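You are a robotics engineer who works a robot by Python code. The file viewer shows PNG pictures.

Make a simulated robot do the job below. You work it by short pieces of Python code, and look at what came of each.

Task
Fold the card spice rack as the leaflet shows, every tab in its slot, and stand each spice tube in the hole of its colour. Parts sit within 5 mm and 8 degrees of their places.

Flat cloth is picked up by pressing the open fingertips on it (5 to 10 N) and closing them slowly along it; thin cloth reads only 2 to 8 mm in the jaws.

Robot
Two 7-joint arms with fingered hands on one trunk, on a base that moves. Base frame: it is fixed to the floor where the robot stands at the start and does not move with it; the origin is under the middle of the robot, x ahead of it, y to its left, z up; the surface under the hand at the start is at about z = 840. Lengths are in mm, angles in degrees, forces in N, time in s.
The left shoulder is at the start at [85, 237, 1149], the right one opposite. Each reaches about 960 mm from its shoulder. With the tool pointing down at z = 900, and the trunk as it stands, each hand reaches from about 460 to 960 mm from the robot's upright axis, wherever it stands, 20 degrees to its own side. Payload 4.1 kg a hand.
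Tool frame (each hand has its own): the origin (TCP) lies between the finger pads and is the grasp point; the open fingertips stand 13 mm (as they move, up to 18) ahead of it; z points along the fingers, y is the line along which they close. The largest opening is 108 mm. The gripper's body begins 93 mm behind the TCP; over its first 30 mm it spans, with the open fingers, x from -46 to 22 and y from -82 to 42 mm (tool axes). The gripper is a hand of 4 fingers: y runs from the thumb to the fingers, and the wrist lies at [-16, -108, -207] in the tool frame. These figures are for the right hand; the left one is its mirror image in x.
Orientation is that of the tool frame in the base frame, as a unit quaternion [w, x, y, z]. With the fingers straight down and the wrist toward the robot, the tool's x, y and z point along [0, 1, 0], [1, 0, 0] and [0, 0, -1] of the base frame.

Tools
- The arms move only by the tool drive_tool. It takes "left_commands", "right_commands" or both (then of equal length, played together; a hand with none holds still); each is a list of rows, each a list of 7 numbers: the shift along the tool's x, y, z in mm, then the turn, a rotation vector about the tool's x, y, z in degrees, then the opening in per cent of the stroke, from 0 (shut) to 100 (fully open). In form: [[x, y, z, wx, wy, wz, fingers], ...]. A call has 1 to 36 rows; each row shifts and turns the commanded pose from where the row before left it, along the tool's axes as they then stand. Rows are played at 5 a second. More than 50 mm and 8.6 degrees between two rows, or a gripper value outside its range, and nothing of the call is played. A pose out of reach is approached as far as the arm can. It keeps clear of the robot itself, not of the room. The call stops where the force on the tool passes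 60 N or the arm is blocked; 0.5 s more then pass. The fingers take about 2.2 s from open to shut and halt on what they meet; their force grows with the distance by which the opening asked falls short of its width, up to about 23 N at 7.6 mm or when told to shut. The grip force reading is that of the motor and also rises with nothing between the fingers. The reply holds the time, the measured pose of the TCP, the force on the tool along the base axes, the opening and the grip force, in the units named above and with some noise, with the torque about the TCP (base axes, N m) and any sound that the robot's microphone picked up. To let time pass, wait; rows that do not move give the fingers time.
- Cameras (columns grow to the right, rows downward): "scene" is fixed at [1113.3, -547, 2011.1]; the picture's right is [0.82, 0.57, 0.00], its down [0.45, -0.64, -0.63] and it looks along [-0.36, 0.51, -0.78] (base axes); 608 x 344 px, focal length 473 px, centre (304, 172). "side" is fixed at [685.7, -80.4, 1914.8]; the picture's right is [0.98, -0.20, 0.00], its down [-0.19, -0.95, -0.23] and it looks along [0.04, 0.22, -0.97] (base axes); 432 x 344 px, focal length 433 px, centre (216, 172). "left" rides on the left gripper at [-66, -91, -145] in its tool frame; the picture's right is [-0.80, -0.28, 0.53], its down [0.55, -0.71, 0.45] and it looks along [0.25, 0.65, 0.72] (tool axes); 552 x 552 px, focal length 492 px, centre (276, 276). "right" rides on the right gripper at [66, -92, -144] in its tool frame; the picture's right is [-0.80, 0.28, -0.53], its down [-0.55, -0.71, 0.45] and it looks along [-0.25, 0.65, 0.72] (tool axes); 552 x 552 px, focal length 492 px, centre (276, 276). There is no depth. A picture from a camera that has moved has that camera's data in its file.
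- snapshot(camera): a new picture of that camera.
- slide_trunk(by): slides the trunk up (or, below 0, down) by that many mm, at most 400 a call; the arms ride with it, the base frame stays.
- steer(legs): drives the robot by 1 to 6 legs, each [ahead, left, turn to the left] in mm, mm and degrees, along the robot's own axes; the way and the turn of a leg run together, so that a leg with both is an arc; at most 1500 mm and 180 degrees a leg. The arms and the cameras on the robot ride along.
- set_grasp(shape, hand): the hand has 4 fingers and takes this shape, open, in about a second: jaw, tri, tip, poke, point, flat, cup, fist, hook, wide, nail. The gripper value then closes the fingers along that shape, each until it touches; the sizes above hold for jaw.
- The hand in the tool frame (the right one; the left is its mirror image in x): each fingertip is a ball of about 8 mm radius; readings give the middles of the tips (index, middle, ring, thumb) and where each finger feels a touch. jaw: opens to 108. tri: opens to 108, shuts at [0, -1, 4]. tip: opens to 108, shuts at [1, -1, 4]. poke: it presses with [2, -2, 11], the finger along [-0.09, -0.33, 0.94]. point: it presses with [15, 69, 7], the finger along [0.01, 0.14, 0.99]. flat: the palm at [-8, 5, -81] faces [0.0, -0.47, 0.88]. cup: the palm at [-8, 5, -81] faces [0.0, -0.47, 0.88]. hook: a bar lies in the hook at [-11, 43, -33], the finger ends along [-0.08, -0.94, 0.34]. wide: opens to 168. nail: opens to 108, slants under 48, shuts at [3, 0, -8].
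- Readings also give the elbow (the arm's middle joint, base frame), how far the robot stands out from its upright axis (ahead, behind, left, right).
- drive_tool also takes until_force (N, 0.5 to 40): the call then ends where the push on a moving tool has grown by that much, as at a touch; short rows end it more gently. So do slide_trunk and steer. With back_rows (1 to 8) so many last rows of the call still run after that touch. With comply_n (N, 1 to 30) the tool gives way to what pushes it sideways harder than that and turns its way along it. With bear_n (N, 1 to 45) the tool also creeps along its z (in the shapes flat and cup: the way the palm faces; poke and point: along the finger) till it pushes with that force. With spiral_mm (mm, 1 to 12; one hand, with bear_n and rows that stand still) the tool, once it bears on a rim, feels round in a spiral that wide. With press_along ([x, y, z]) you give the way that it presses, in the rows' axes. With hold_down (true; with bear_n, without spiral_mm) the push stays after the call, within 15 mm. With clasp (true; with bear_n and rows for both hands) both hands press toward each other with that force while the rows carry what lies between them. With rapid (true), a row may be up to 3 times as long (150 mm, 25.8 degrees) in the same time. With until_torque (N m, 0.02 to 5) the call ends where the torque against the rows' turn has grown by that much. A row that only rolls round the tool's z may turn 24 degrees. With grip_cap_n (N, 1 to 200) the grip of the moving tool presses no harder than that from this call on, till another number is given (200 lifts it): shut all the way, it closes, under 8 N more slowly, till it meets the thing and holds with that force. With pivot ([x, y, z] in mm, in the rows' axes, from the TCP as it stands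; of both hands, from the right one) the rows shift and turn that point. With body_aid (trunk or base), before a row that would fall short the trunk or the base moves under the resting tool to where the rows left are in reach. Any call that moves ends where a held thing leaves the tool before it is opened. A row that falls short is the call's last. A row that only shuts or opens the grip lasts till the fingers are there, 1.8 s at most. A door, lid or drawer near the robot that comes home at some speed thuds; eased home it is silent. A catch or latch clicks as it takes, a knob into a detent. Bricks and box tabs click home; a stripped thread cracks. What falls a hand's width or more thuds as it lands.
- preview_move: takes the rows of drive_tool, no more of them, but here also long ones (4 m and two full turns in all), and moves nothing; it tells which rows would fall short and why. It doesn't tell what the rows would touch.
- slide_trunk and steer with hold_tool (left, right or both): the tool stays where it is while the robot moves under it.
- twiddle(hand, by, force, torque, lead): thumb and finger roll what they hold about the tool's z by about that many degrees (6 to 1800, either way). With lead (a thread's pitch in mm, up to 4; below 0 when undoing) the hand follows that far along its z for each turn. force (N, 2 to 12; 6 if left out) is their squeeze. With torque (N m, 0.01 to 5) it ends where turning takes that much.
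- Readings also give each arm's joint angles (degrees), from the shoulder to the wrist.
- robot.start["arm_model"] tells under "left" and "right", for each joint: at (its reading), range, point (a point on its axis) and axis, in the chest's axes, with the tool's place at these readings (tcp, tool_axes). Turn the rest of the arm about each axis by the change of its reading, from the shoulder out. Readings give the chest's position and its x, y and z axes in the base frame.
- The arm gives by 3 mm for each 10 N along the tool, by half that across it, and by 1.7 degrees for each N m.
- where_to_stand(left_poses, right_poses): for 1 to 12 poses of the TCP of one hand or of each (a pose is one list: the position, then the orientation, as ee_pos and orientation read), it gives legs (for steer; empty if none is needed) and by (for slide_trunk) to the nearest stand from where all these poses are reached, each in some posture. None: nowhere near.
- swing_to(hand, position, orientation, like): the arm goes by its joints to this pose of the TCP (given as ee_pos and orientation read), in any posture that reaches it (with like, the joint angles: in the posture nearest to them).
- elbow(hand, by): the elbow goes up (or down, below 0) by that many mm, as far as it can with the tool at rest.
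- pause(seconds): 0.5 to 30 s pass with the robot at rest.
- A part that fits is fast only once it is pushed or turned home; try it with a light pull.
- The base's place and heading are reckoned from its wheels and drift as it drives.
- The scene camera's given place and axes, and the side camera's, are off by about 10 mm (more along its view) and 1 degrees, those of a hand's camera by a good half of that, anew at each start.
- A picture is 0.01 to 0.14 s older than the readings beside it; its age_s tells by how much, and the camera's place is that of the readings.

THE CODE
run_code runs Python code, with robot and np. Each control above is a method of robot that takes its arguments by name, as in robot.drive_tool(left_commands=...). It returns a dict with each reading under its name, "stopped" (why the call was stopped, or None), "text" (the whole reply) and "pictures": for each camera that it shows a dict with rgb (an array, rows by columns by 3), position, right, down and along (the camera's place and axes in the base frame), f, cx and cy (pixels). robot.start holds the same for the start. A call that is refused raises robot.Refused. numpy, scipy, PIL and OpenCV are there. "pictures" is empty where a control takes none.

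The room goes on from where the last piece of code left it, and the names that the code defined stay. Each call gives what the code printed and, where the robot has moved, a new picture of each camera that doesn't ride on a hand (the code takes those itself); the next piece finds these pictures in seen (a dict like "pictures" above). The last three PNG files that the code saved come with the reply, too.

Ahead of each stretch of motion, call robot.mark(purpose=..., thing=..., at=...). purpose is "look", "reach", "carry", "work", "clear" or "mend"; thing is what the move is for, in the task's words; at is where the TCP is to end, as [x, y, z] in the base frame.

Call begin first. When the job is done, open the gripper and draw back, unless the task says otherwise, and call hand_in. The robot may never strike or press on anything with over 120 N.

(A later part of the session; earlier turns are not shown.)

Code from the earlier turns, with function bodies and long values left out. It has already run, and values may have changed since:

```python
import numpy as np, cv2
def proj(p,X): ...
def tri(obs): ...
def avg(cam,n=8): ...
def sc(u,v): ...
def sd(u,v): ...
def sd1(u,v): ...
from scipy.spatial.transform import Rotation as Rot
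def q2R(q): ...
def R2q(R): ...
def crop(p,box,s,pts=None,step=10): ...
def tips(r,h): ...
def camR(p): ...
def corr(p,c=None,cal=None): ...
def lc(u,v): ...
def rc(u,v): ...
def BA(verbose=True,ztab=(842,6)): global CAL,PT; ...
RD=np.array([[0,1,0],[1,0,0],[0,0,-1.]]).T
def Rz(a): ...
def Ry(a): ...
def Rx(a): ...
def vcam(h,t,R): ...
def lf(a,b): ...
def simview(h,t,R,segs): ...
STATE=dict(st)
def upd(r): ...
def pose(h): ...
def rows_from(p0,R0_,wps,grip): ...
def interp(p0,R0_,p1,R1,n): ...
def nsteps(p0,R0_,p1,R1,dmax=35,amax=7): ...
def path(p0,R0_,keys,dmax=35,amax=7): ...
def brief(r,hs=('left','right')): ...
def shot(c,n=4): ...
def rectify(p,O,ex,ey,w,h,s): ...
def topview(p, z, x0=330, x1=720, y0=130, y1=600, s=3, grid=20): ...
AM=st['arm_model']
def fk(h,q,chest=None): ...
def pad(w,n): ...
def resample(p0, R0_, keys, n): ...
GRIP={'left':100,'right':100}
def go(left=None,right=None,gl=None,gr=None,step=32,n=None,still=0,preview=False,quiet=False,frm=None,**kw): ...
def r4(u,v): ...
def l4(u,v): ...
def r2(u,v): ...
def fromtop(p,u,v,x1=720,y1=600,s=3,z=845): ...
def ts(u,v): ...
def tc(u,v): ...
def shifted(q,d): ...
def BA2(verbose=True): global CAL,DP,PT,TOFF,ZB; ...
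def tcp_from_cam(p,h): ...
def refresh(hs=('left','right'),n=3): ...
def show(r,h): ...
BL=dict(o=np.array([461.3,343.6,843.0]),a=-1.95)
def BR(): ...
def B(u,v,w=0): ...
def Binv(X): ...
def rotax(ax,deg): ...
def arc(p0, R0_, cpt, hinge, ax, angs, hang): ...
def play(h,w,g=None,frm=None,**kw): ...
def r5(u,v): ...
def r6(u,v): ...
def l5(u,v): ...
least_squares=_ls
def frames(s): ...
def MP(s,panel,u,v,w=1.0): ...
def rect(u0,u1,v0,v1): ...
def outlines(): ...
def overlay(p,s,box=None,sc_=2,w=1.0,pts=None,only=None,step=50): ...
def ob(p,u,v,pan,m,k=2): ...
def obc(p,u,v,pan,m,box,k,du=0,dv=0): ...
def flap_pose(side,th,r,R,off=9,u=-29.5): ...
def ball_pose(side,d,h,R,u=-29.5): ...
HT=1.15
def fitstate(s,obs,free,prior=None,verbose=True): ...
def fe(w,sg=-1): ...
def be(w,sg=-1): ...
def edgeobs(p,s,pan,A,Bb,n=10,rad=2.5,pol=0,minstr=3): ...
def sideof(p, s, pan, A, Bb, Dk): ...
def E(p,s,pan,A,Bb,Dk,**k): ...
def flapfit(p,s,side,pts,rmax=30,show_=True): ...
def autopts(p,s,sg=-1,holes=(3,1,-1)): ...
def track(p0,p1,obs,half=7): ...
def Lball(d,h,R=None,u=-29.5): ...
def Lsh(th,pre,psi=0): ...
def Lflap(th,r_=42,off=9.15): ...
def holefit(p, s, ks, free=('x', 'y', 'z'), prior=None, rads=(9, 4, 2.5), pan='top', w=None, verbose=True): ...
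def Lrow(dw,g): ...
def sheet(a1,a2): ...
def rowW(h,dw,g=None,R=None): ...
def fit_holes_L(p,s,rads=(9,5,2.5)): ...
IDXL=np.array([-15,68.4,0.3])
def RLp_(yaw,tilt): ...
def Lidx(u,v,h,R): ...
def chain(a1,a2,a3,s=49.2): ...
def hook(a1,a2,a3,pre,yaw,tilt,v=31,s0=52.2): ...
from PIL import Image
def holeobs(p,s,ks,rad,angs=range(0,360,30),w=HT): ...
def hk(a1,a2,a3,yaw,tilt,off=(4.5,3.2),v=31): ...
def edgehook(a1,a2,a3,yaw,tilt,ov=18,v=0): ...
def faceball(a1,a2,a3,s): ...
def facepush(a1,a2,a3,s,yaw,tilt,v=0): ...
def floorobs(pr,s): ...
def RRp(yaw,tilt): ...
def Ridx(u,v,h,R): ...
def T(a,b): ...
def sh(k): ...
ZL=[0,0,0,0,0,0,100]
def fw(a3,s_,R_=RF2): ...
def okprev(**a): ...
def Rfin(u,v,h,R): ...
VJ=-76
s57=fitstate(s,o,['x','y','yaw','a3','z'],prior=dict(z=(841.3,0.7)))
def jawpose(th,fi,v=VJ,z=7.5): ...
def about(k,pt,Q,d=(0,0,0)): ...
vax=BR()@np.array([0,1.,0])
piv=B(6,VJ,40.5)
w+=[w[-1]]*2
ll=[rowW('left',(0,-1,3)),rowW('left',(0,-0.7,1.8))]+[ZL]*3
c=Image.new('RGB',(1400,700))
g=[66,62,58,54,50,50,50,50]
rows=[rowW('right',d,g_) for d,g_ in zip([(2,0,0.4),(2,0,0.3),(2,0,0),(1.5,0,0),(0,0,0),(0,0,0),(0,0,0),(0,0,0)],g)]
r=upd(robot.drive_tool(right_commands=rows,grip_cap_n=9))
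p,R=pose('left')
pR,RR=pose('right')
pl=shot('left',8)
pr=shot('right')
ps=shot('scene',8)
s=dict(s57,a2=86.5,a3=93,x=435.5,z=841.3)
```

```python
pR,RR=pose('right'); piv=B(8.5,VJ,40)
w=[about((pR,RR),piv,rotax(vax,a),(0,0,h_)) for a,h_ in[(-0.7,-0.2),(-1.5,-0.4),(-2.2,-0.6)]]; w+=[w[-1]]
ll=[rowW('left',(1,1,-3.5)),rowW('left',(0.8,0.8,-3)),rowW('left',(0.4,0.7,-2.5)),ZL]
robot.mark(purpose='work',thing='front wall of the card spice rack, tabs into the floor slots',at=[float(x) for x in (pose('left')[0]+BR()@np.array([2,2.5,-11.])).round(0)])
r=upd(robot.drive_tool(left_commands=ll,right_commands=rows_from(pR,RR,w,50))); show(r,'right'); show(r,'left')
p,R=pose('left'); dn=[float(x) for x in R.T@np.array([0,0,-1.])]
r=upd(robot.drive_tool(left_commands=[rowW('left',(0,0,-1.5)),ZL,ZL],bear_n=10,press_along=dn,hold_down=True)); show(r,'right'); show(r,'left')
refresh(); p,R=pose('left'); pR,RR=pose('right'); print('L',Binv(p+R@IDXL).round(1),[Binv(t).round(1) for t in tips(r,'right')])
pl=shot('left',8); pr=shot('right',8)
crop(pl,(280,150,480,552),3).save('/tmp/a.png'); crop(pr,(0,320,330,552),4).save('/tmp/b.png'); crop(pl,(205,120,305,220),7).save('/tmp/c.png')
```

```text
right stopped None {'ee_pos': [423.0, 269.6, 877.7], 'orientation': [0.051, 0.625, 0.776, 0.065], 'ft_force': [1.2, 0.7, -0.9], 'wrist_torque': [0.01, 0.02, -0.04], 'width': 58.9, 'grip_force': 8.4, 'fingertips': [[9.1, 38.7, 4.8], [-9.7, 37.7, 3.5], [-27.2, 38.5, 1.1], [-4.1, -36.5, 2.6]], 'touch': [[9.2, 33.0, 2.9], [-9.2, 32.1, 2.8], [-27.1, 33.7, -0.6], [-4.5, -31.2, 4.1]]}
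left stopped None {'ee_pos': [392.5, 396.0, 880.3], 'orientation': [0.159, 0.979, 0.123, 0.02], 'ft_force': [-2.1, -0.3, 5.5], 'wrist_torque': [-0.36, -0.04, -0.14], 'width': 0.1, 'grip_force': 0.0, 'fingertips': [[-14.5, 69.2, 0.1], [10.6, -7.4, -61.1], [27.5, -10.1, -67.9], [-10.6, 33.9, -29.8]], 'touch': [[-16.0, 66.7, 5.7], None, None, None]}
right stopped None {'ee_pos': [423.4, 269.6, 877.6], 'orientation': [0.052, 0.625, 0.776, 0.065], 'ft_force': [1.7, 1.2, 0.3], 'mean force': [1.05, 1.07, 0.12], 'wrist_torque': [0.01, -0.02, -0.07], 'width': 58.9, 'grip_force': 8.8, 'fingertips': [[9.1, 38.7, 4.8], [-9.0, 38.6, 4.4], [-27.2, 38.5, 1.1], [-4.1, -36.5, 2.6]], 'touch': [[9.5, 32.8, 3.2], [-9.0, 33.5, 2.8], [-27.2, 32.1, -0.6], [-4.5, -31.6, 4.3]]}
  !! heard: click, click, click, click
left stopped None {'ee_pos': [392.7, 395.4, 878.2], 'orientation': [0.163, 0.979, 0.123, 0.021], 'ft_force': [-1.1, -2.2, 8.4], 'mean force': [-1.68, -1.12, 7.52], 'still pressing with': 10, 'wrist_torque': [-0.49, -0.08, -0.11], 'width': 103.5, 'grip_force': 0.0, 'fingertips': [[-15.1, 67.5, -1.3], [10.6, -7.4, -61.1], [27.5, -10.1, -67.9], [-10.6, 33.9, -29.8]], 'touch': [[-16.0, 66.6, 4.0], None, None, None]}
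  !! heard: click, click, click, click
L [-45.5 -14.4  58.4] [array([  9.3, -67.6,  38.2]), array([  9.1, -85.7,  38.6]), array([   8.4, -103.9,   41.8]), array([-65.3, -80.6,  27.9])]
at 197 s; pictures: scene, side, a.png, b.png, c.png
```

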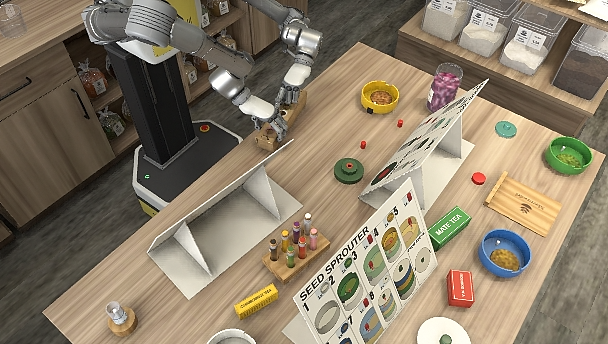

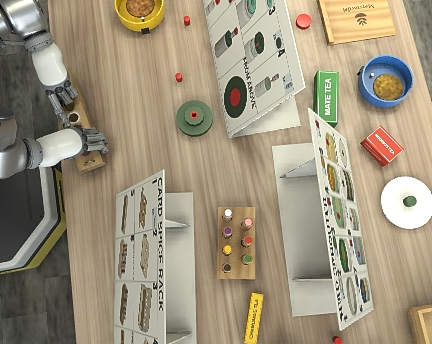

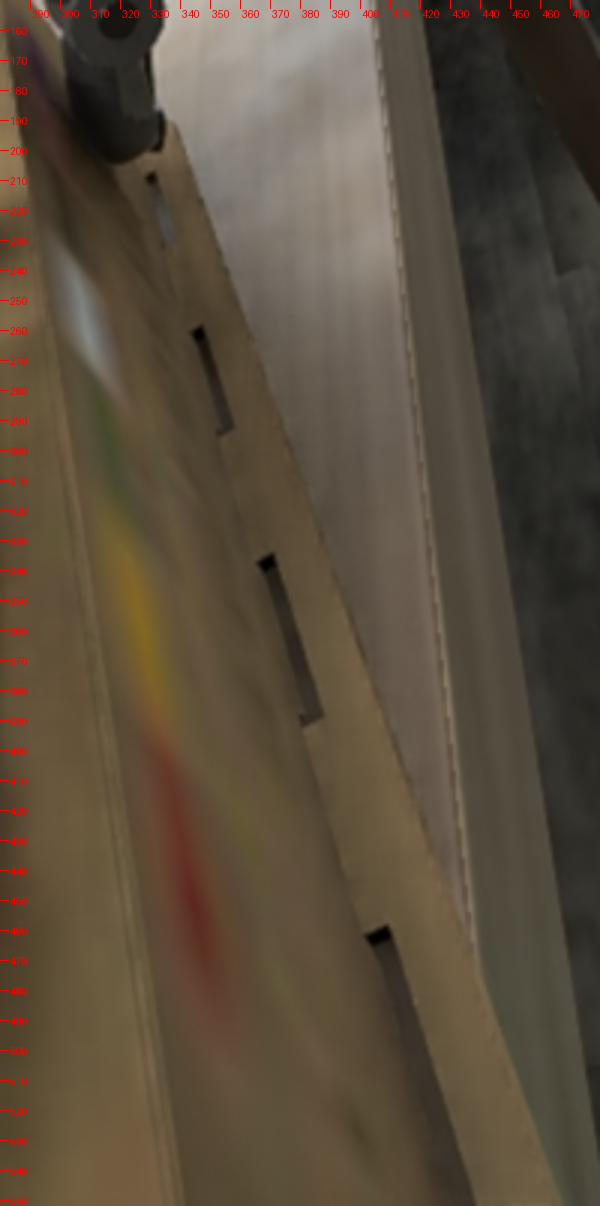

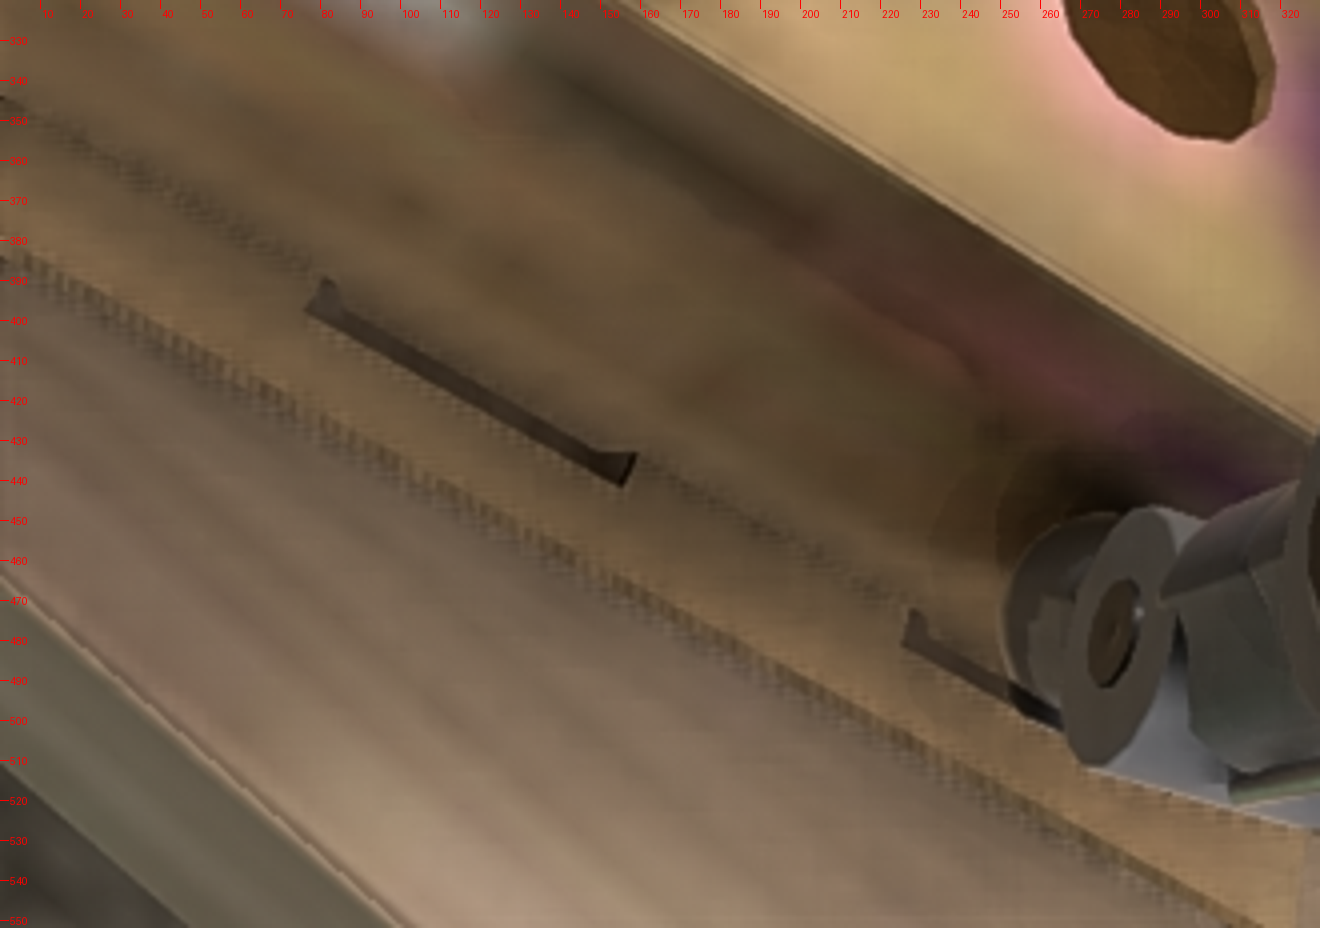

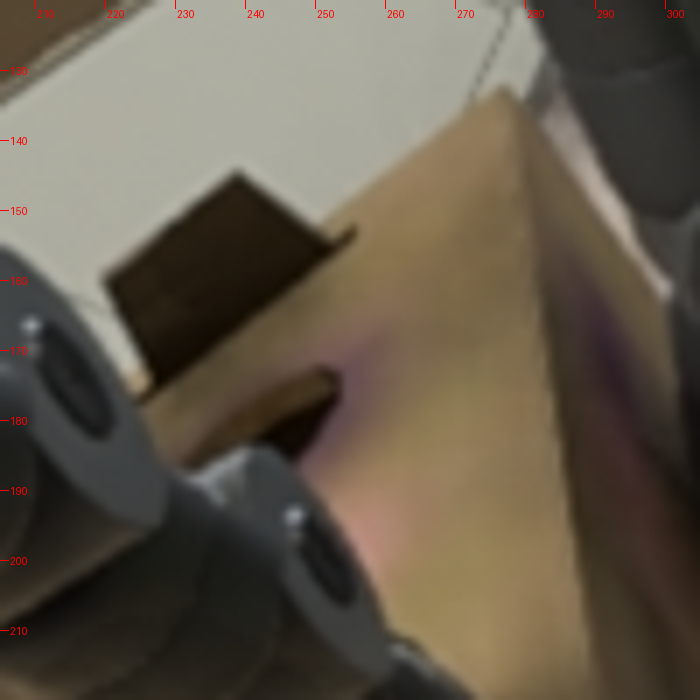

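```python
am=robot.start['arm_model']
for h in('left','right'):
    print(h); 
    for k,v in am[h].items(): print(' ',k,v)
print([k for k in am if k not in('left','right')])
pd=shot('side',16); ps=shot('scene',16)
crop(pd,(195,190,275,295),10).save('/tmp/a.png'); crop(ps,(255,200,340,290),11).save('/tmp/b.png')
```

```text
left
  at [44.36, 69.75, -15.34, 129.24, 66.1, -98.18, 53.97]
  range [[-66.0, 170.0], [-23.0, 147.0], [-147.0, 147.0], [2.0, 144.0], [-164.0, 164.0], [-115.0, 115.0], [-172.0, 172.0]]
  point [[65.2, 165.0, 0.7], [80.4, 236.7, 6.7], [129.3, 338.6, -13.8], [269.7, 566.6, -47.1], [336.6, 497.6, 6.9], [463.1, 356.3, 143.6], [496.5, 356.3, 99.8]]
  axis [[0.0012, -0.9552, -0.2961], [0.7122, -0.207, 0.6708], [-0.4257, -0.8871, 0.1782], [0.3499, -0.343, -0.8717], [-0.3769, 0.8003, -0.4663], [-0.6423, -0.5886, -0.491], [-0.607, -0.0006, 0.7947]]
  slides [False, False, False, False, False, False, False]
  tcp [572.6, 340.2, -62.7]
  tool_axes [[-0.0007, 1.0, 0.0002], [1.0, 0.0006, 0.0065], [0.0065, 0.0003, -1.0]]
right
  at [74.83, 55.01, -44.28, 96.83, -118.43, 90.26, -129.67]
  range [[-66.0, 170.0], [-23.0, 147.0], [-147.0, 147.0], [2.0, 144.0], [-164.0, 164.0], [-115.0, 115.0], [-172.0, 172.0]]
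  point [[65.2, -166.4, 0.5], [86.2, -235.2, 15.9], [173.7, -309.5, 14.3], [397.0, -460.9, 23.1], [476.4, -397.2, 65.6], [549.6, -182.8, 123.1], [583.0, -182.8, 79.4]]
  axis [[-0.0012, -0.9555, 0.2949], [-0.2578, -0.2847, -0.9233], [0.7625, -0.6468, -0.0135], [-0.2449, -0.3078, 0.9194], [0.504, 0.7697, 0.3919], [-0.6118, 0.6384, -0.467], [0.6074, 0.0009, -0.7944]]
  slides [False, False, False, False, False, False, False]
  tcp [659.3, -166.4, -83.1]
  tool_axes [[-0.0005, 1.0, 0.0007], [1.0, 0.0005, 0.007], [0.007, 0.0007, -1.0]]
[]
at 197 s; pictures: a.png, b.png
```

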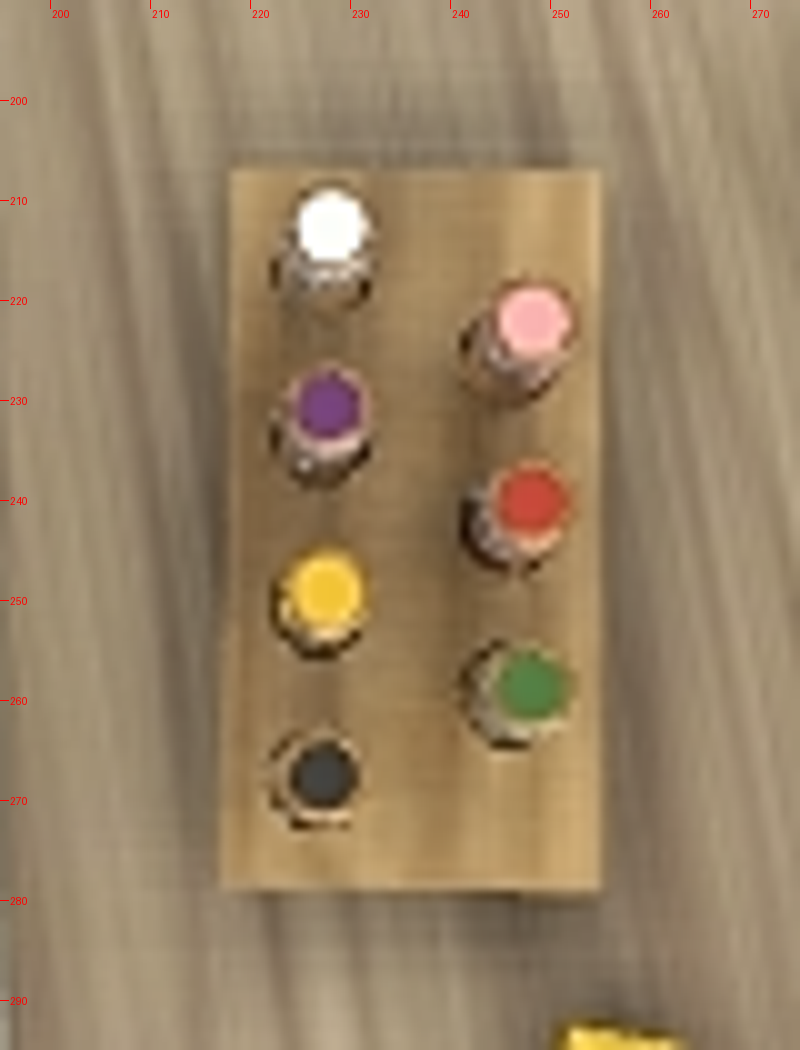

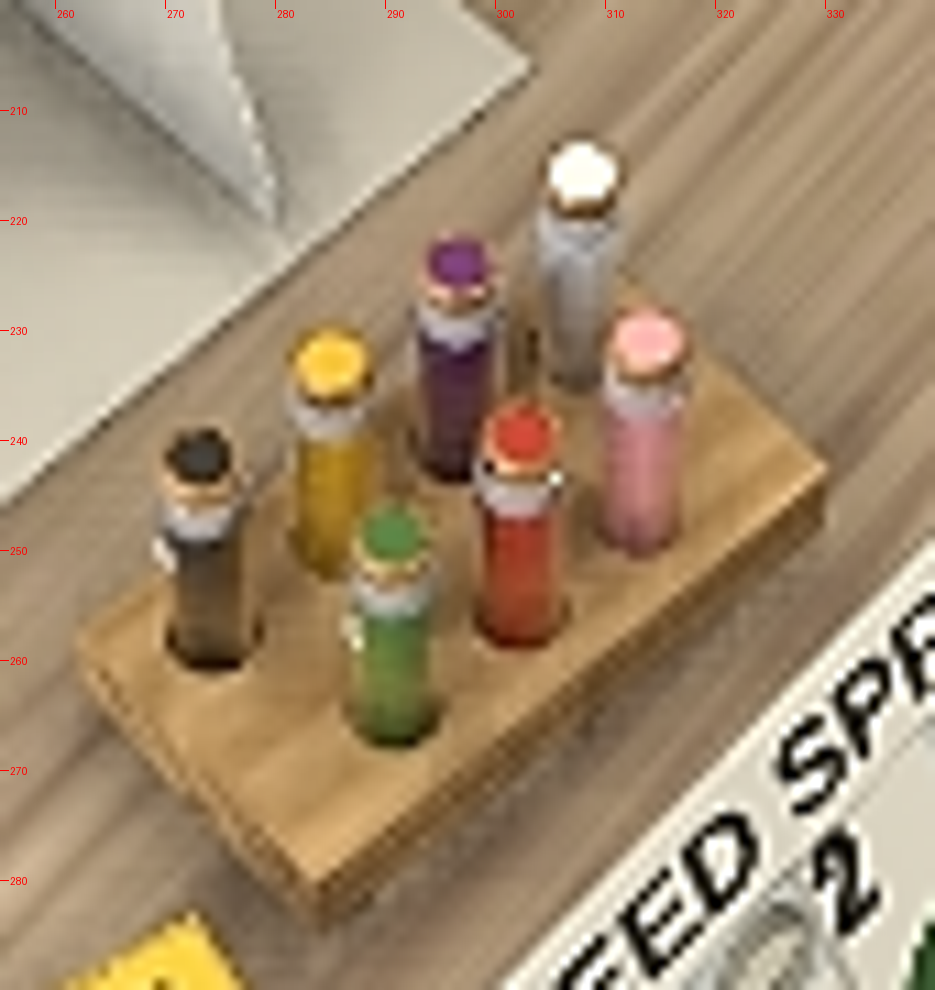

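```python
cs,cd=corr(ps),corr(pd)
capS=dict(white=(583,171),purple=(459,262),yellow=(331,361),black=(200,454),pink=(648,341),red=(521,432),green=(394,533))
capD=dict(white=(331,227),purple=(329,405),yellow=(326,591),black=(323,775),pink=(534,321),red=(532,502),green=(531,686))
TUB={}
for k in capS:
    X,e=tri([(cs,255+capS[k][0]/11,200+capS[k][1]/11),(cd,195+capD[k][0]/10,190+capD[k][1]/10)]); TUB[k]=X; print(k,X.round(1),e)
def quadpts(a,b,c,d,n=24):
    a,b,c,d=map(lambda x:np.array(x,float),(a,b,c,d)); t=np.linspace(0,1,n)
    return np.array([(a+(b-a)*i)*(1-j)+(d+(c-d)*i)*j for i in np.linspace(0,1,2*n) for j in t])
OBS=np.vstack([quadpts((476,145,840),(405,-265,840),(552,-288,1102),(624,123,1102)),quadpts((800,205,840),(760,-215,840),(882,-226,1105),(927,189,1105))[:0],
   quadpts((887,194,840),(842,-223,840),(882,-226,1105),(927,189,1105))])
from scipy.spatial import cKDTree
KD=cKDTree(OBS)
def chestof(x,y,hd,tr): return (np.array([x,y,1138.5+tr])+Rz(hd)@np.array([3.6,0,0]),Rz(hd))
def ik(h,p,R,ch,q0,ez=None,w=0.02):
    lo,hi=np.array(AM[h]['range']).T
    def res(q):
        t,Q,pts=fk(h,q,ch); r=np.r_[t-p,3*Rot.from_matrix(Q@R.T).as_rotvec(degrees=True),0.01*(q-q0)]
        return r if ez is None else np.r_[r,w*(pts[3][2]-ez)]
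    s=least_squares(res,np.clip(q0,lo+1,hi-1),bounds=(lo,hi),max_nfev=60); t,Q,pts=fk(h,s.x,ch)
    return s.x,np.linalg.norm(res(s.x)[:6]),pts
def clear(h,p,R,pts):
    m=1 if h=='right' else -1; T=lambda x,y,z:p+R@np.array([m*x,y,z])
    caps={'upper':(pts[1],pts[3],55),'fore':(pts[3],pts[5],50),'wrist':(pts[5],T(-16,-70,-155),45),'hand':(T(-14,-60,-145),T(-12,0,-75),45),'cam':(T(66,-92,-144),T(50,-100,-170),25)}
    return {k:round(float(KD.query(np.linspace(a,b,14))[0].min()-r)) for k,(a,b,r) in caps.items()}
print(np.round(fk('left',STATE['left_joint angles'])[2]),STATE['left_elbow'])
crop(pd,(250,100,432,344),4).save('/tmp/a.png')
```

```text
white [736.2  33.7 952.7] [array([-0.,  0.]), array([ 0., -0.])]
purple [727.6  -5.1 953.4] [array([ 0.1, -0. ]), array([-0. ,  0.1])]
yellow [719.  -44.5 952.3] [array([ 0., -0.]), array([-0.,  0.])]
black [710.3 -83.  954. ] [array([ 0.1, -0. ]), array([-0.1,  0.1])]
pink [776.1   4.3 951.9] [array([ 0.1, -0. ]), array([-0. ,  0.1])]
red [767.1 -34.6 954.3] [array([ 0.1, -0. ]), array([-0. ,  0.1])]
green [758.7 -73.1 953.6] [array([-0.,  0.]), array([ 0., -0.])]
[[-101.  506. 1140.]
 [ -90.  579. 1143.]
 [ -30.  643. 1069.]
 [ 134.  777.  901.]
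 [ 207.  704.  941.]
 [ 362.  562. 1042.]
 [ 374.  518. 1011.]] [134.7, 778.1, 900.6]
at 197 s; pictures: a.png
```

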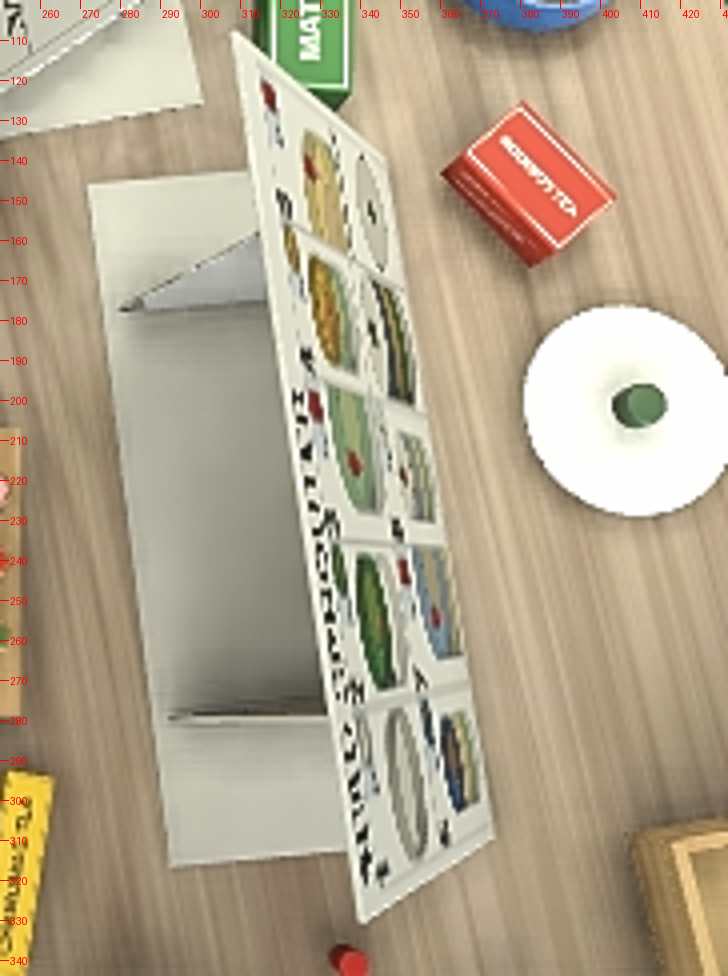

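```python
QL=np.array(STATE['left_joint angles']); QR=np.array(STATE['right_joint angles'])
def evalc(h,base,yaw,yawr,rack=(432,345)):
    ch=chestof(*base); q0=QL if h=='left' else np.array([90,40,-70,80,-130,70,-80.]); out=[]
    poses=[(k,np.r_[TUB[k][:2],938],Rz(yaw)@RD) for k in('black','green','pink')]+[('r%d'%v,np.array([rack[0],rack[1]+v,932.]),Rz(yawr)@RD) for v in(93,-93)]
    for k,p,R in poses:
        o=[]
        for ez in(800,1600):
            q,e,pts=ik(h,p,R,ch,q0,ez); c=clear(h,p,R,pts); kk=min(c,key=c.get)
            o.append('%s ez%d %s%d j4 %d'%('ok' if e<3 else 'NO%d'%e,pts[3][2],kk,c[kk],q[3]))
        out.append(k+': '+' | '.join(o))
    print(h,base,yaw,yawr); print('   '+'\n   '.join(out))
evalc('left',(0,40,0,150),-95,-10)
evalc('left',(0,150,-25,150),-95,-10)
evalc('right',(0,200,0,150),80,10)
evalc('right',(0,250,0,200),60,10)
evalc('right',(0,300,0,200),-50,0)
```

```text
left (0, 40, 0, 150) -95 -10
   black: ok ez1145 fore-7 j4 42 | ok ez1285 cam26 j4 32
   green: NO14 ez1220 fore26 j4 21 | NO14 ez1224 fore28 j4 20
   pink: NO11 ez1219 fore32 j4 21 | NO11 ez1224 fore34 j4 20
   r93: ok ez911 hand290 j4 136 | ok ez1391 hand290 j4 128
   r-93: ok ez905 hand129 j4 142 | ok ez959 hand129 j4 143
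left (0, 150, -25, 150) -95 -10
   black: ok ez1062 fore-37 j4 68 | ok ez1351 cam26 j4 63
   green: ok ez1106 fore-27 j4 53 | ok ez1315 hand67 j4 47
   pink: ok ez1088 fore4 j4 59 | ok ez1326 hand58 j4 53
   r93: ok ez1318 hand290 j4 143 | ok ez1331 hand290 j4 143
   r-93: NO25 ez936 hand129 j4 143 | NO25 ez936 hand129 j4 143
right (0, 200, 0, 150) 80 10
   black: ok ez1359 cam33 j4 53 | ok ez1361 cam33 j4 53
   green: ok ez1295 hand67 j4 28 | ok ez1303 hand67 j4 32
   pink: ok ez1283 hand58 j4 24 | ok ez1293 hand58 j4 28
   r93: ok ez1087 upper133 j4 93 | ok ez1443 hand268 j4 83
   r-93: ok ez1034 upper105 j4 123 | ok ez1471 hand113 j4 116
right (0, 250, 0, 200) 60 10
   black: ok ez1384 cam8 j4 57 | ok ez1387 cam8 j4 55
   green: ok ez1337 cam51 j4 35 | ok ez1342 cam51 j4 39
   pink: ok ez1339 cam54 j4 36 | ok ez1343 cam54 j4 39
   r93: ok ez1118 upper147 j4 98 | ok ez1460 hand268 j4 88
   r-93: ok ez1089 hand113 j4 124 | ok ez1467 hand113 j4 118
right (0, 300, 0, 200) -50 0
   black: ok ez1135 fore-7 j4 78 | ok ez1421 wrist0 j4 69
   green: ok ez1156 fore-4 j4 65 | ok ez1392 fore34 j4 56
   pink: ok ez1169 fore1 j4 60 | ok ez1382 fore36 j4 52
   r93: ok ez1116 upper146 j4 104 | ok ez1466 hand268 j4 94
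   r-93: ok ez1101 hand114 j4 127 | ok ez1461 hand114 j4 122
at 197 s; pictures: none, as the robot has not moved
```

```python
def evalc(h,base,yaw,yawr,rack=(432,345),zs=934):
    ch=chestof(*base); q0=QR; out=[]
    poses=[(k,np.r_[TUB[k][:2],zs],Rz(yaw)@RD) for k in('black','yellow','white','green','pink')]+[('r%d'%v,np.array([rack[0],rack[1]+v,928.]),Rz(yawr)@RD) for v in(93,-93)]
    for k,p,R in poses:
        o=[]
        for ez in(800,None,1600):
            q,e,pts=ik(h,p,R,ch,q0,ez); c=clear(h,p,R,pts); kk=sorted(c,key=c.get)[:2]
            o.append('%s ez%d %s'%('ok' if e<3 else 'NO%d'%e,pts[3][2],' '.join(a+str(c[a]) for a in kk))+(' q'+str(q.round().astype(int).tolist()) if ez is None else ''))
        out.append(k+': '+' | '.join(o))
    print(h,base,yaw,yawr); print('   '+'\n   '.join(out))
print(QR)
evalc('right',(-20,340,0,260),-69,-12)
evalc('right',(0,340,0,290),-72,-12)
evalc('right',(-10,420,-10,270),-69,-12)
```

```text
[ 116.9   38.6 -124.7  117.1 -142.2   47.2  -57.6]
right (-20, 340, 0, 260) -69 -12
   black: ok ez1213 fore1 wrist16 | ok ez1356 fore14 wrist17 q[75, 42, -113, 48, -105, 57, -73] | ok ez1390 fore14 wrist16
   yellow: ok ez1216 fore1 wrist18 | ok ez1351 fore16 wrist18 q[76, 39, -112, 46, -106, 60, -72] | ok ez1386 fore16 wrist18
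   white: ok ez1225 fore4 wrist22 | ok ez1335 fore17 wrist22 q[76, 30, -108, 40, -107, 65, -71] | ok ez1371 fore20 wrist22
   green: ok ez1244 fore18 wrist59 | ok ez1312 fore35 wrist59 q[70, 34, -101, 27, -107, 59, -88] | ok ez1337 fore39 wrist59
   pink: ok ez1259 fore24 wrist62 | ok ez1296 fore33 wrist63 q[71, 24, -96, 18, -110, 63, -88] | ok ez1313 fore37 wrist62
   r93: ok ez1171 upper196 fore201 | ok ez1387 hand268 fore313 q[94, -2, -116, 91, -125, 72, -40] | ok ez1463 hand268 wrist329
   r-93: ok ez1191 hand114 wrist204 | ok ez1398 hand114 wrist204 q[89, 21, -123, 115, -143, 74, -32] | ok ez1456 hand114 wrist204
right (0, 340, 0, 290) -72 -12
   black: ok ez1231 fore4 wrist20 | ok ez1370 fore18 wrist20 q[73, 41, -114, 48, -106, 57, -68] | ok ez1401 fore18 wrist20
   yellow: ok ez1233 fore5 wrist22 | ok ez1364 fore19 wrist22 q[73, 38, -112, 46, -107, 60, -67] | ok ez1397 fore19 wrist22
   white: ok ez1241 fore8 wrist26 | ok ez1348 fore21 wrist26 q[74, 29, -108, 41, -107, 65, -66] | ok ez1383 fore24 wrist26
   green: ok ez1259 fore24 wrist63 | ok ez1327 fore41 wrist64 q[68, 33, -102, 28, -108, 59, -82] | ok ez1352 fore45 wrist63
   pink: ok ez1272 fore30 wrist67 | ok ez1312 fore40 wrist67 q[69, 23, -97, 19, -111, 63, -83] | ok ez1330 fore44 wrist67
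   r93: ok ez1197 upper196 fore201 | ok ez1386 hand268 fore308 q[90, -4, -117, 89, -128, 74, -38] | ok ez1460 hand268 wrist329
   r-93: ok ez1237 hand114 upper200 | ok ez1391 hand114 wrist204 q[84, 19, -124, 113, -146, 77, -31] | ok ez1450 hand114 wrist204
right (-10, 420, -10, 270) -69 -12
   black: ok ez1251 fore4 wrist16 | ok ez1312 fore10 wrist17 q[70, 30, -100, 25, -108, 54, -94] | ok ez1336 fore12 wrist16
   yellow: ok ez1252 fore6 wrist18 | ok ez1311 fore11 wrist18 q[71, 27, -100, 25, -109, 56, -91] | ok ez1335 fore13 wrist18
   white: ok ez1261 fore8 wrist21 | ok ez1303 fore13 wrist22 q[72, 18, -97, 19, -112, 60, -89] | ok ez1322 fore14 wrist21
   green: NO16 ez1268 fore14 wrist36 | NO15 ez1296 fore19 wrist37 q[66, 20, -36, 7, -163, 51, -107] | NO15 ez1297 fore19 wrist37
   pink: NO18 ez1296 fore19 wrist38 | NO18 ez1297 fore20 wrist38 q[68, 14, -39, 7, -164, 55, -101] | NO18 ez1297 fore20 wrist38
   r93: ok ez1184 upper233 fore238 | ok ez1392 hand268 fore321 q[93, -1, -117, 96, -132, 71, -41] | ok ez1465 hand268 wrist329
   r-93: ok ez1206 hand114 wrist204 | ok ez1407 hand114 wrist204 q[88, 23, -125, 114, -150, 69, -39] | ok ez1458 hand114 wrist204
at 197 s; pictures: none, as the robot has not moved
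```

```python
s=dict(s57,a1=90.5,a2=90,a3=91.5,x=438.5,y=352.5,yaw=11.5,z=841.3)
def autoholes(p,s,ks,rads=(8,4,2.5),free=('x','y','yaw','z'),prior=None,extra=(),angs=range(0,360,30)):
    for rad in rads:
        o=list(extra)
        for k in ks:
            for a in angs:
                A=np.array((82+11.5*np.cos(np.radians(a)),31*k+11.5*np.sin(np.radians(a)),-HT));Bb=np.array((82+11.5*np.cos(np.radians(a+30)),31*k+11.5*np.sin(np.radians(a+30)),-HT))
                o+=E(p,s,'top',A*.7+Bb*.3,A*.3+Bb*.7,(82,31*k,-HT),n=2,rad=rad,minstr=2)
        s=fitstate(s,o,list(free),prior=prior or dict(z=(841.3,0.7)),verbose=False)
    print(len(o),{k:round(s[k],2) for k in free}); return s
pl=shot('left',6); pr=shot('right',6)
ex=[obc(pr,305,309,'floor',(-62.4,-15.3,HT),(0,320),4),obc(pr,623,487,'floor',(-62.4,-46.7,HT),(0,320),4),obc(pr,902,642,'floor',(-62.4,-77.3,HT),(0,320),4),obc(pl,323,717,'floor',(-62.4,46.7,HT),(280,150),3),obc(pl,389,925,'floor',(-62.4,77.3,HT),(280,150),3)]
s58=autoholes(pr,s,[-2,-1],extra=ex)
overlay(pr,s58,None,2,-HT).save('/tmp/a.png')
BL['o']=np.array([s58['x'],s58['y'],841.1]); BL['a']=s58['yaw']
refresh(); p,R=pose('left'); pR,RR=pose('right')
ctr=B(-30,0,0); tgt=np.array([432,345,841.1]); dy=0-s58['yaw']
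def mv(f): Q=Rz(dy*f); return (ctr+(tgt-ctr)*f+Q@(pR-ctr)+np.array([0,0,0.6*np.sin(np.pi*f)]),Q@RR)
RLpark=Rz(-88)@Ry(-10)@RD
KL=[(p+[0,0,16],R),(p+[-5,35,42],R),(np.array([330,640,945.])-RLpark@IDXL,RLpark)]
wl=KL[:2]+resample(*KL[1],KL[2:],7)[0]
wr=[(pR,RR)]*3+[mv(f) for f in(0.1,0.3,0.55,0.78,0.93,1.0)]
print(okprev(left_commands=rows_from(p,R,wl,100),right_commands=rows_from(pR,RR,wr,50)))
```

```text
48 {'x': 437.51, 'y': 353.12, 'yaw': 11.45, 'z': 845.23}
every row is in reach
True
at 197 s; pictures: scene, side, a.png
```

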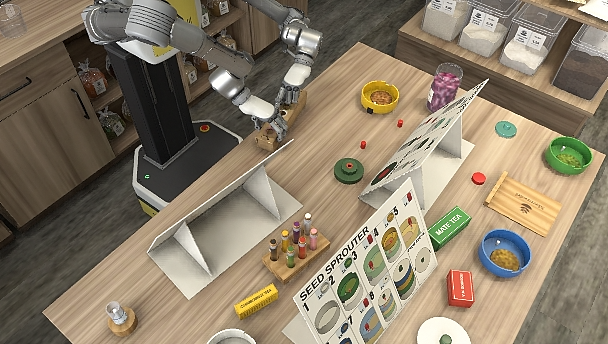

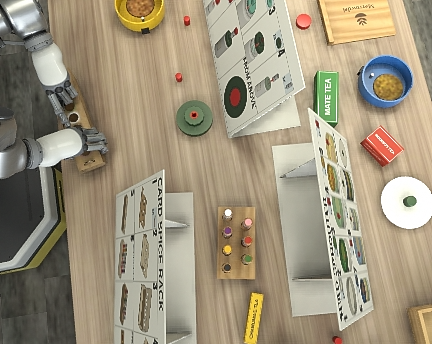

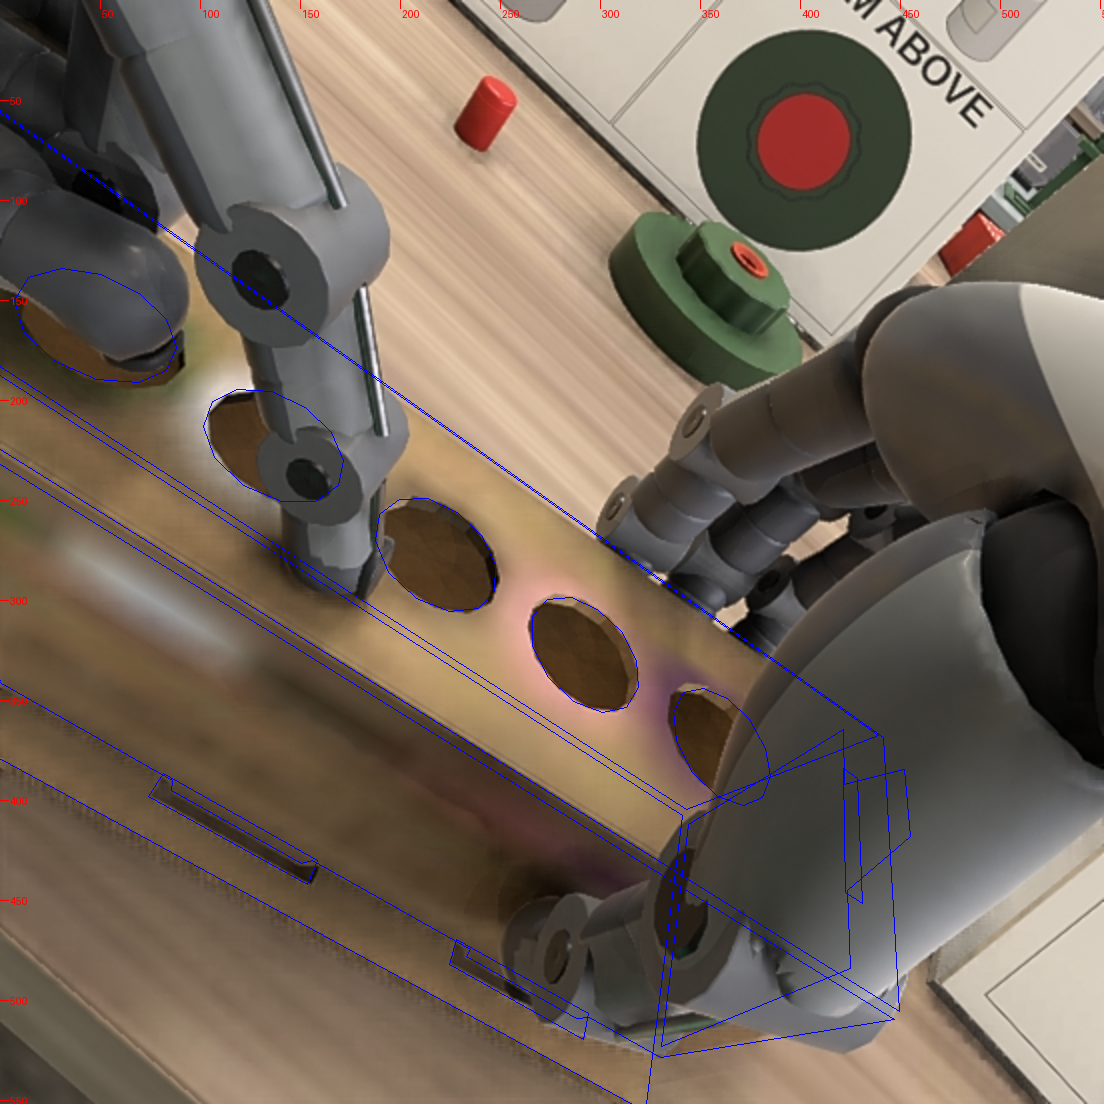

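```python
robot.mark(purpose='mend',thing='card spice rack (slide it back from the table edge)',at=[float(x) for x in wr[-1][0].round(0)])
r=upd(robot.drive_tool(left_commands=rows_from(p,R,wl,100),right_commands=rows_from(pR,RR,wr,50))); show(r,'right'); show(r,'left')
BL['o']=np.array([462,345,841.1]); BL['a']=0
refresh(); pR,RR=pose('right')
robot.mark(purpose='clear',thing='card spice rack',at=[float(x) for x in (pR+[0,0,52]).round(0)])
Z_=lambda g:[0,0,0,0,0,0,g]
rows=[Z_(60),Z_(70),rowW('right',(0,0,4),78),rowW('right',(0,0,20),78),rowW('right',(0,0,28),78)]
r=upd(robot.drive_tool(right_commands=rows)); GRIP['right']=78; show(r,'right')
refresh(); pl=shot('left',6); pr=shot('right',6); pd=shot('side',8); ps=shot('scene',8)
s=dict(s58,x=462,y=345,yaw=0,z=842)
overlay(pr,s,None,2,-HT).save('/tmp/a.png'); overlay(pl,s,None,2,-HT).save('/tmp/b.png'); crop(ps,(235,75,335,170),10).save('/tmp/c.png')
```

```text
right stopped None {'ee_pos': [430.5, 264.8, 879.3], 'orientation': [0.058, 0.7, 0.709, 0.057], 'ft_force': [0.8, -0.4, -0.1], 'wrist_torque': [0.03, 0.02, 0.01], 'width': 59.3, 'grip_force': 9.0, 'fingertips': [[8.9, 38.3, 3.9], [-9.0, 38.6, 4.4], [-27.2, 38.5, 1.1], [-4.1, -36.5, 2.6]], 'touch': [[9.7, 33.1, 3.5], [-9.1, 33.4, 3.2], [-25.6, 33.2, -0.3], [-3.8, -31.7, 4.4]]}
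left stopped None {'ee_pos': [341.7, 707.4, 935.2], 'orientation': [0.081, 0.996, 0.021, 0.001], 'ft_force': [0.5, 0.2, 0.5], 'wrist_torque': [0.02, -0.02, -0.01], 'width': 0.1, 'grip_force': 0.1, 'fingertips': [[-14.8, 67.9, 0.2], [10.6, -7.4, -61.1], [27.5, -10.1, -67.9], [-10.6, 33.9, -29.8]]}
right stopped None {'ee_pos': [432.3, 264.5, 930.5], 'orientation': [0.059, 0.7, 0.71, 0.056], 'ft_force': [0.9, -0.1, -0.8], 'wrist_torque': [0.0, 0.01, 0.04], 'width': 84.8, 'grip_force': 0.0, 'fingertips': [[9.2, 48.9, 5.5], [-9.9, 50.2, 4.1], [-27.6, 49.8, -0.4], [-6.2, -49.6, 2.7]]}
at 201 s; pictures: scene, side, a.png, b.png, c.png
```

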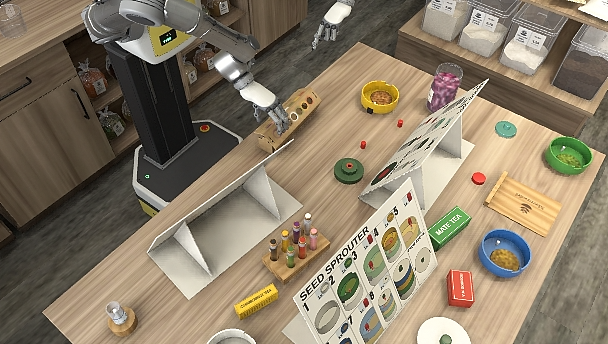

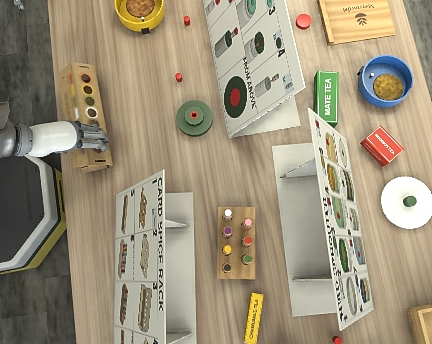

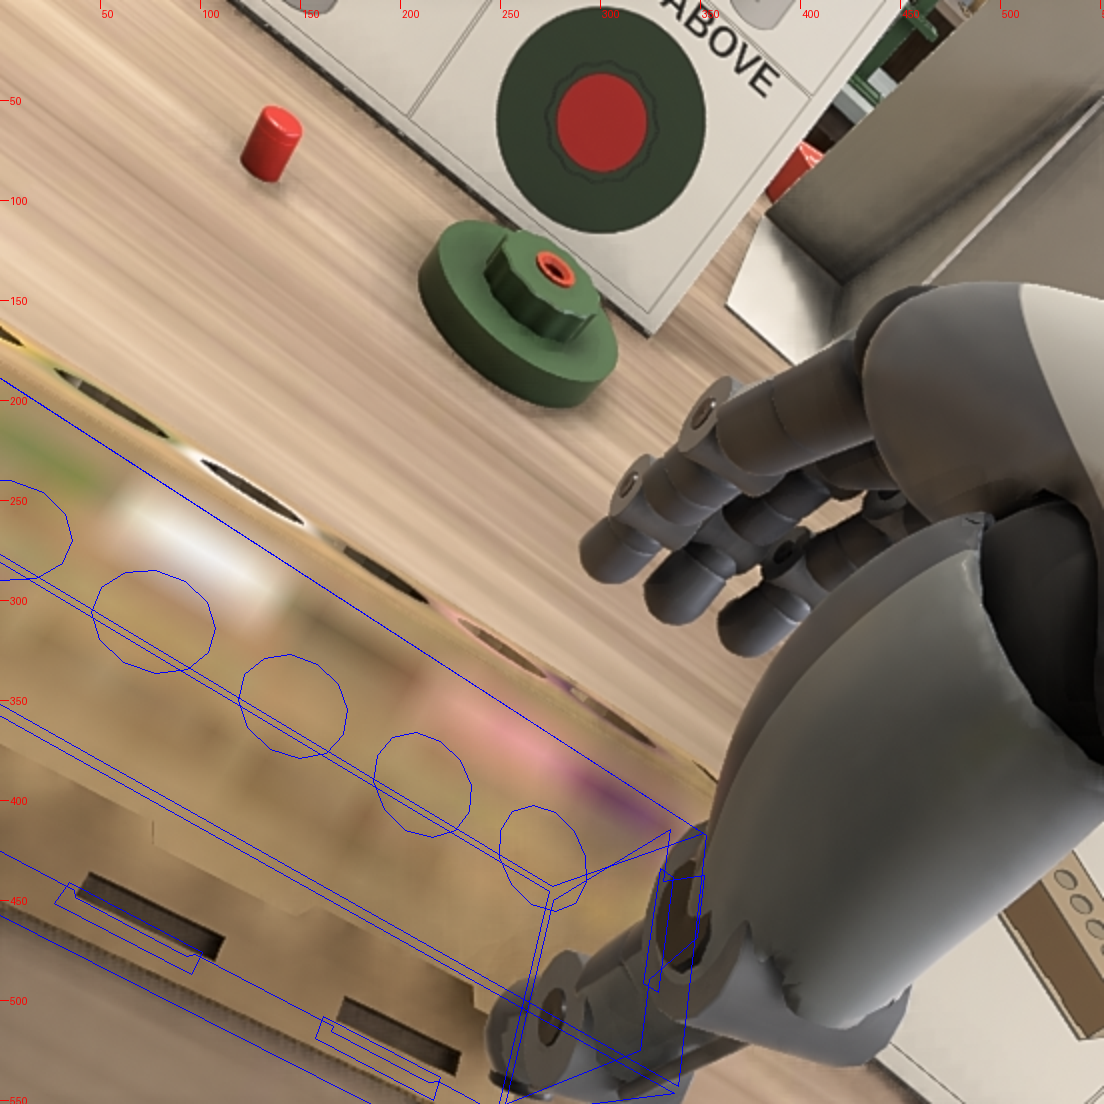

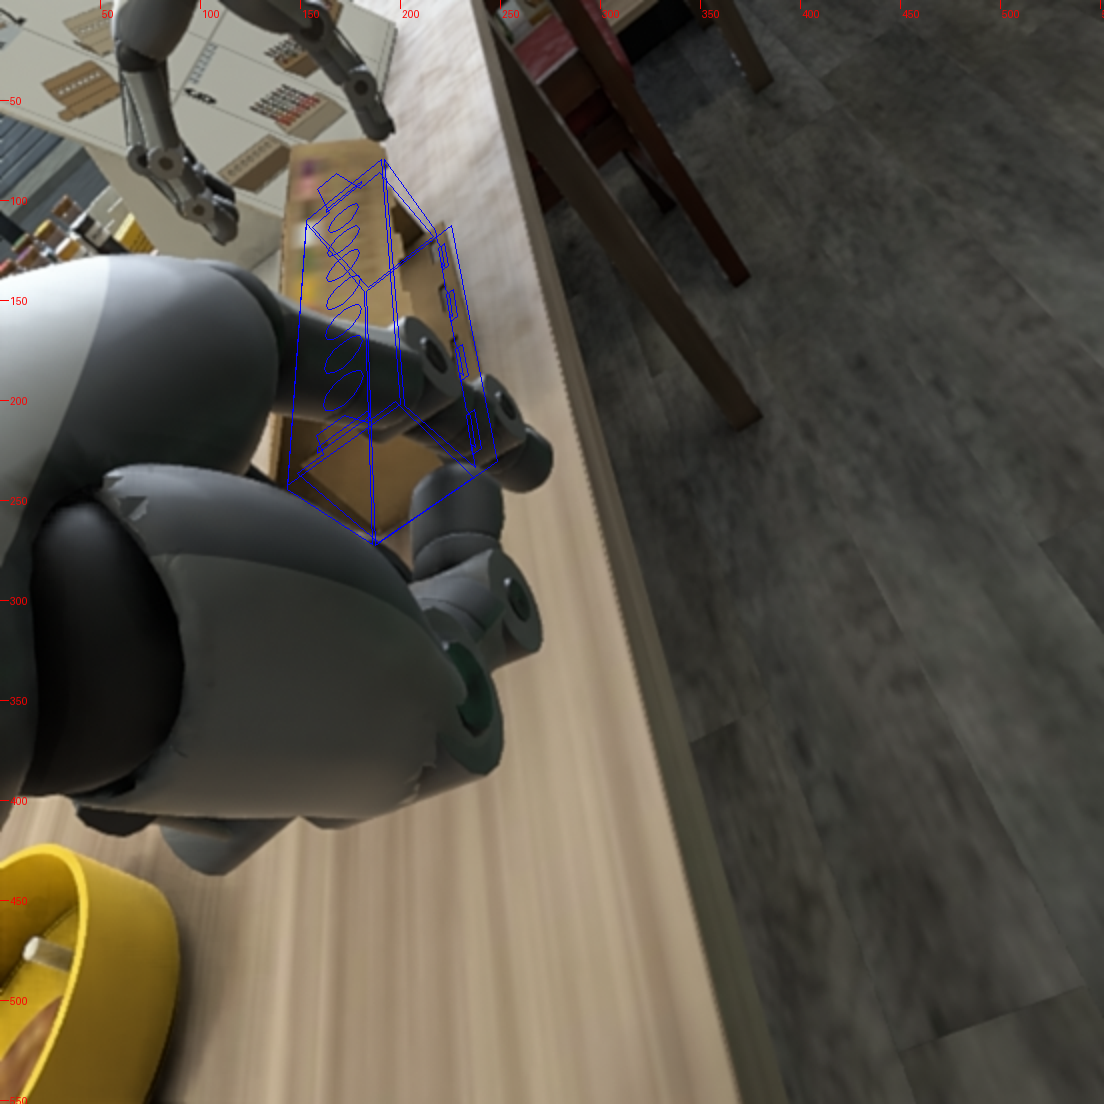

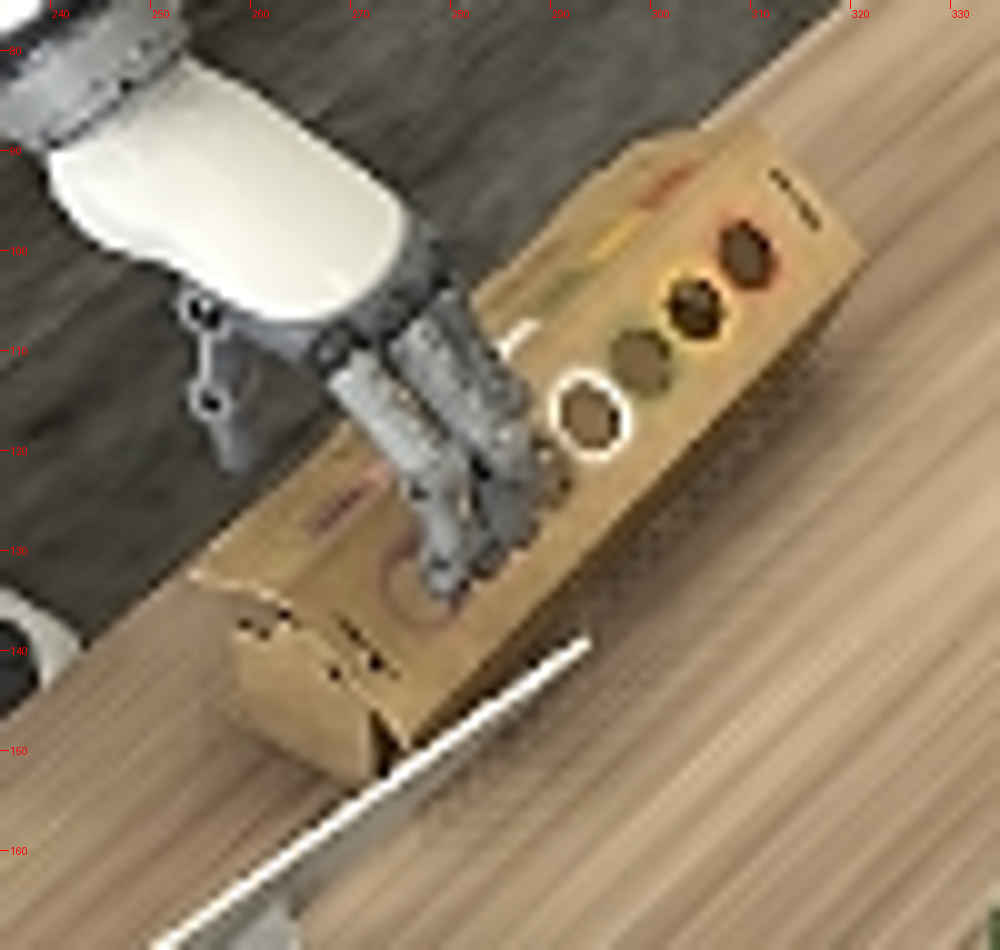

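```python
s=dict(s58,x=463,y=345,yaw=0,z=842,a1=74,a2=66,a3=70)
overlay(pr,s,None,2,-HT).save('/tmp/a.png'); overlay(pl,s,(110,50,260,290),4,-HT).save('/tmp/b.png'); overlay(ps,s,(235,75,335,170),10,-HT).save('/tmp/c.png')
```

```text
at 201 s; pictures: a.png, b.png, c.png
```

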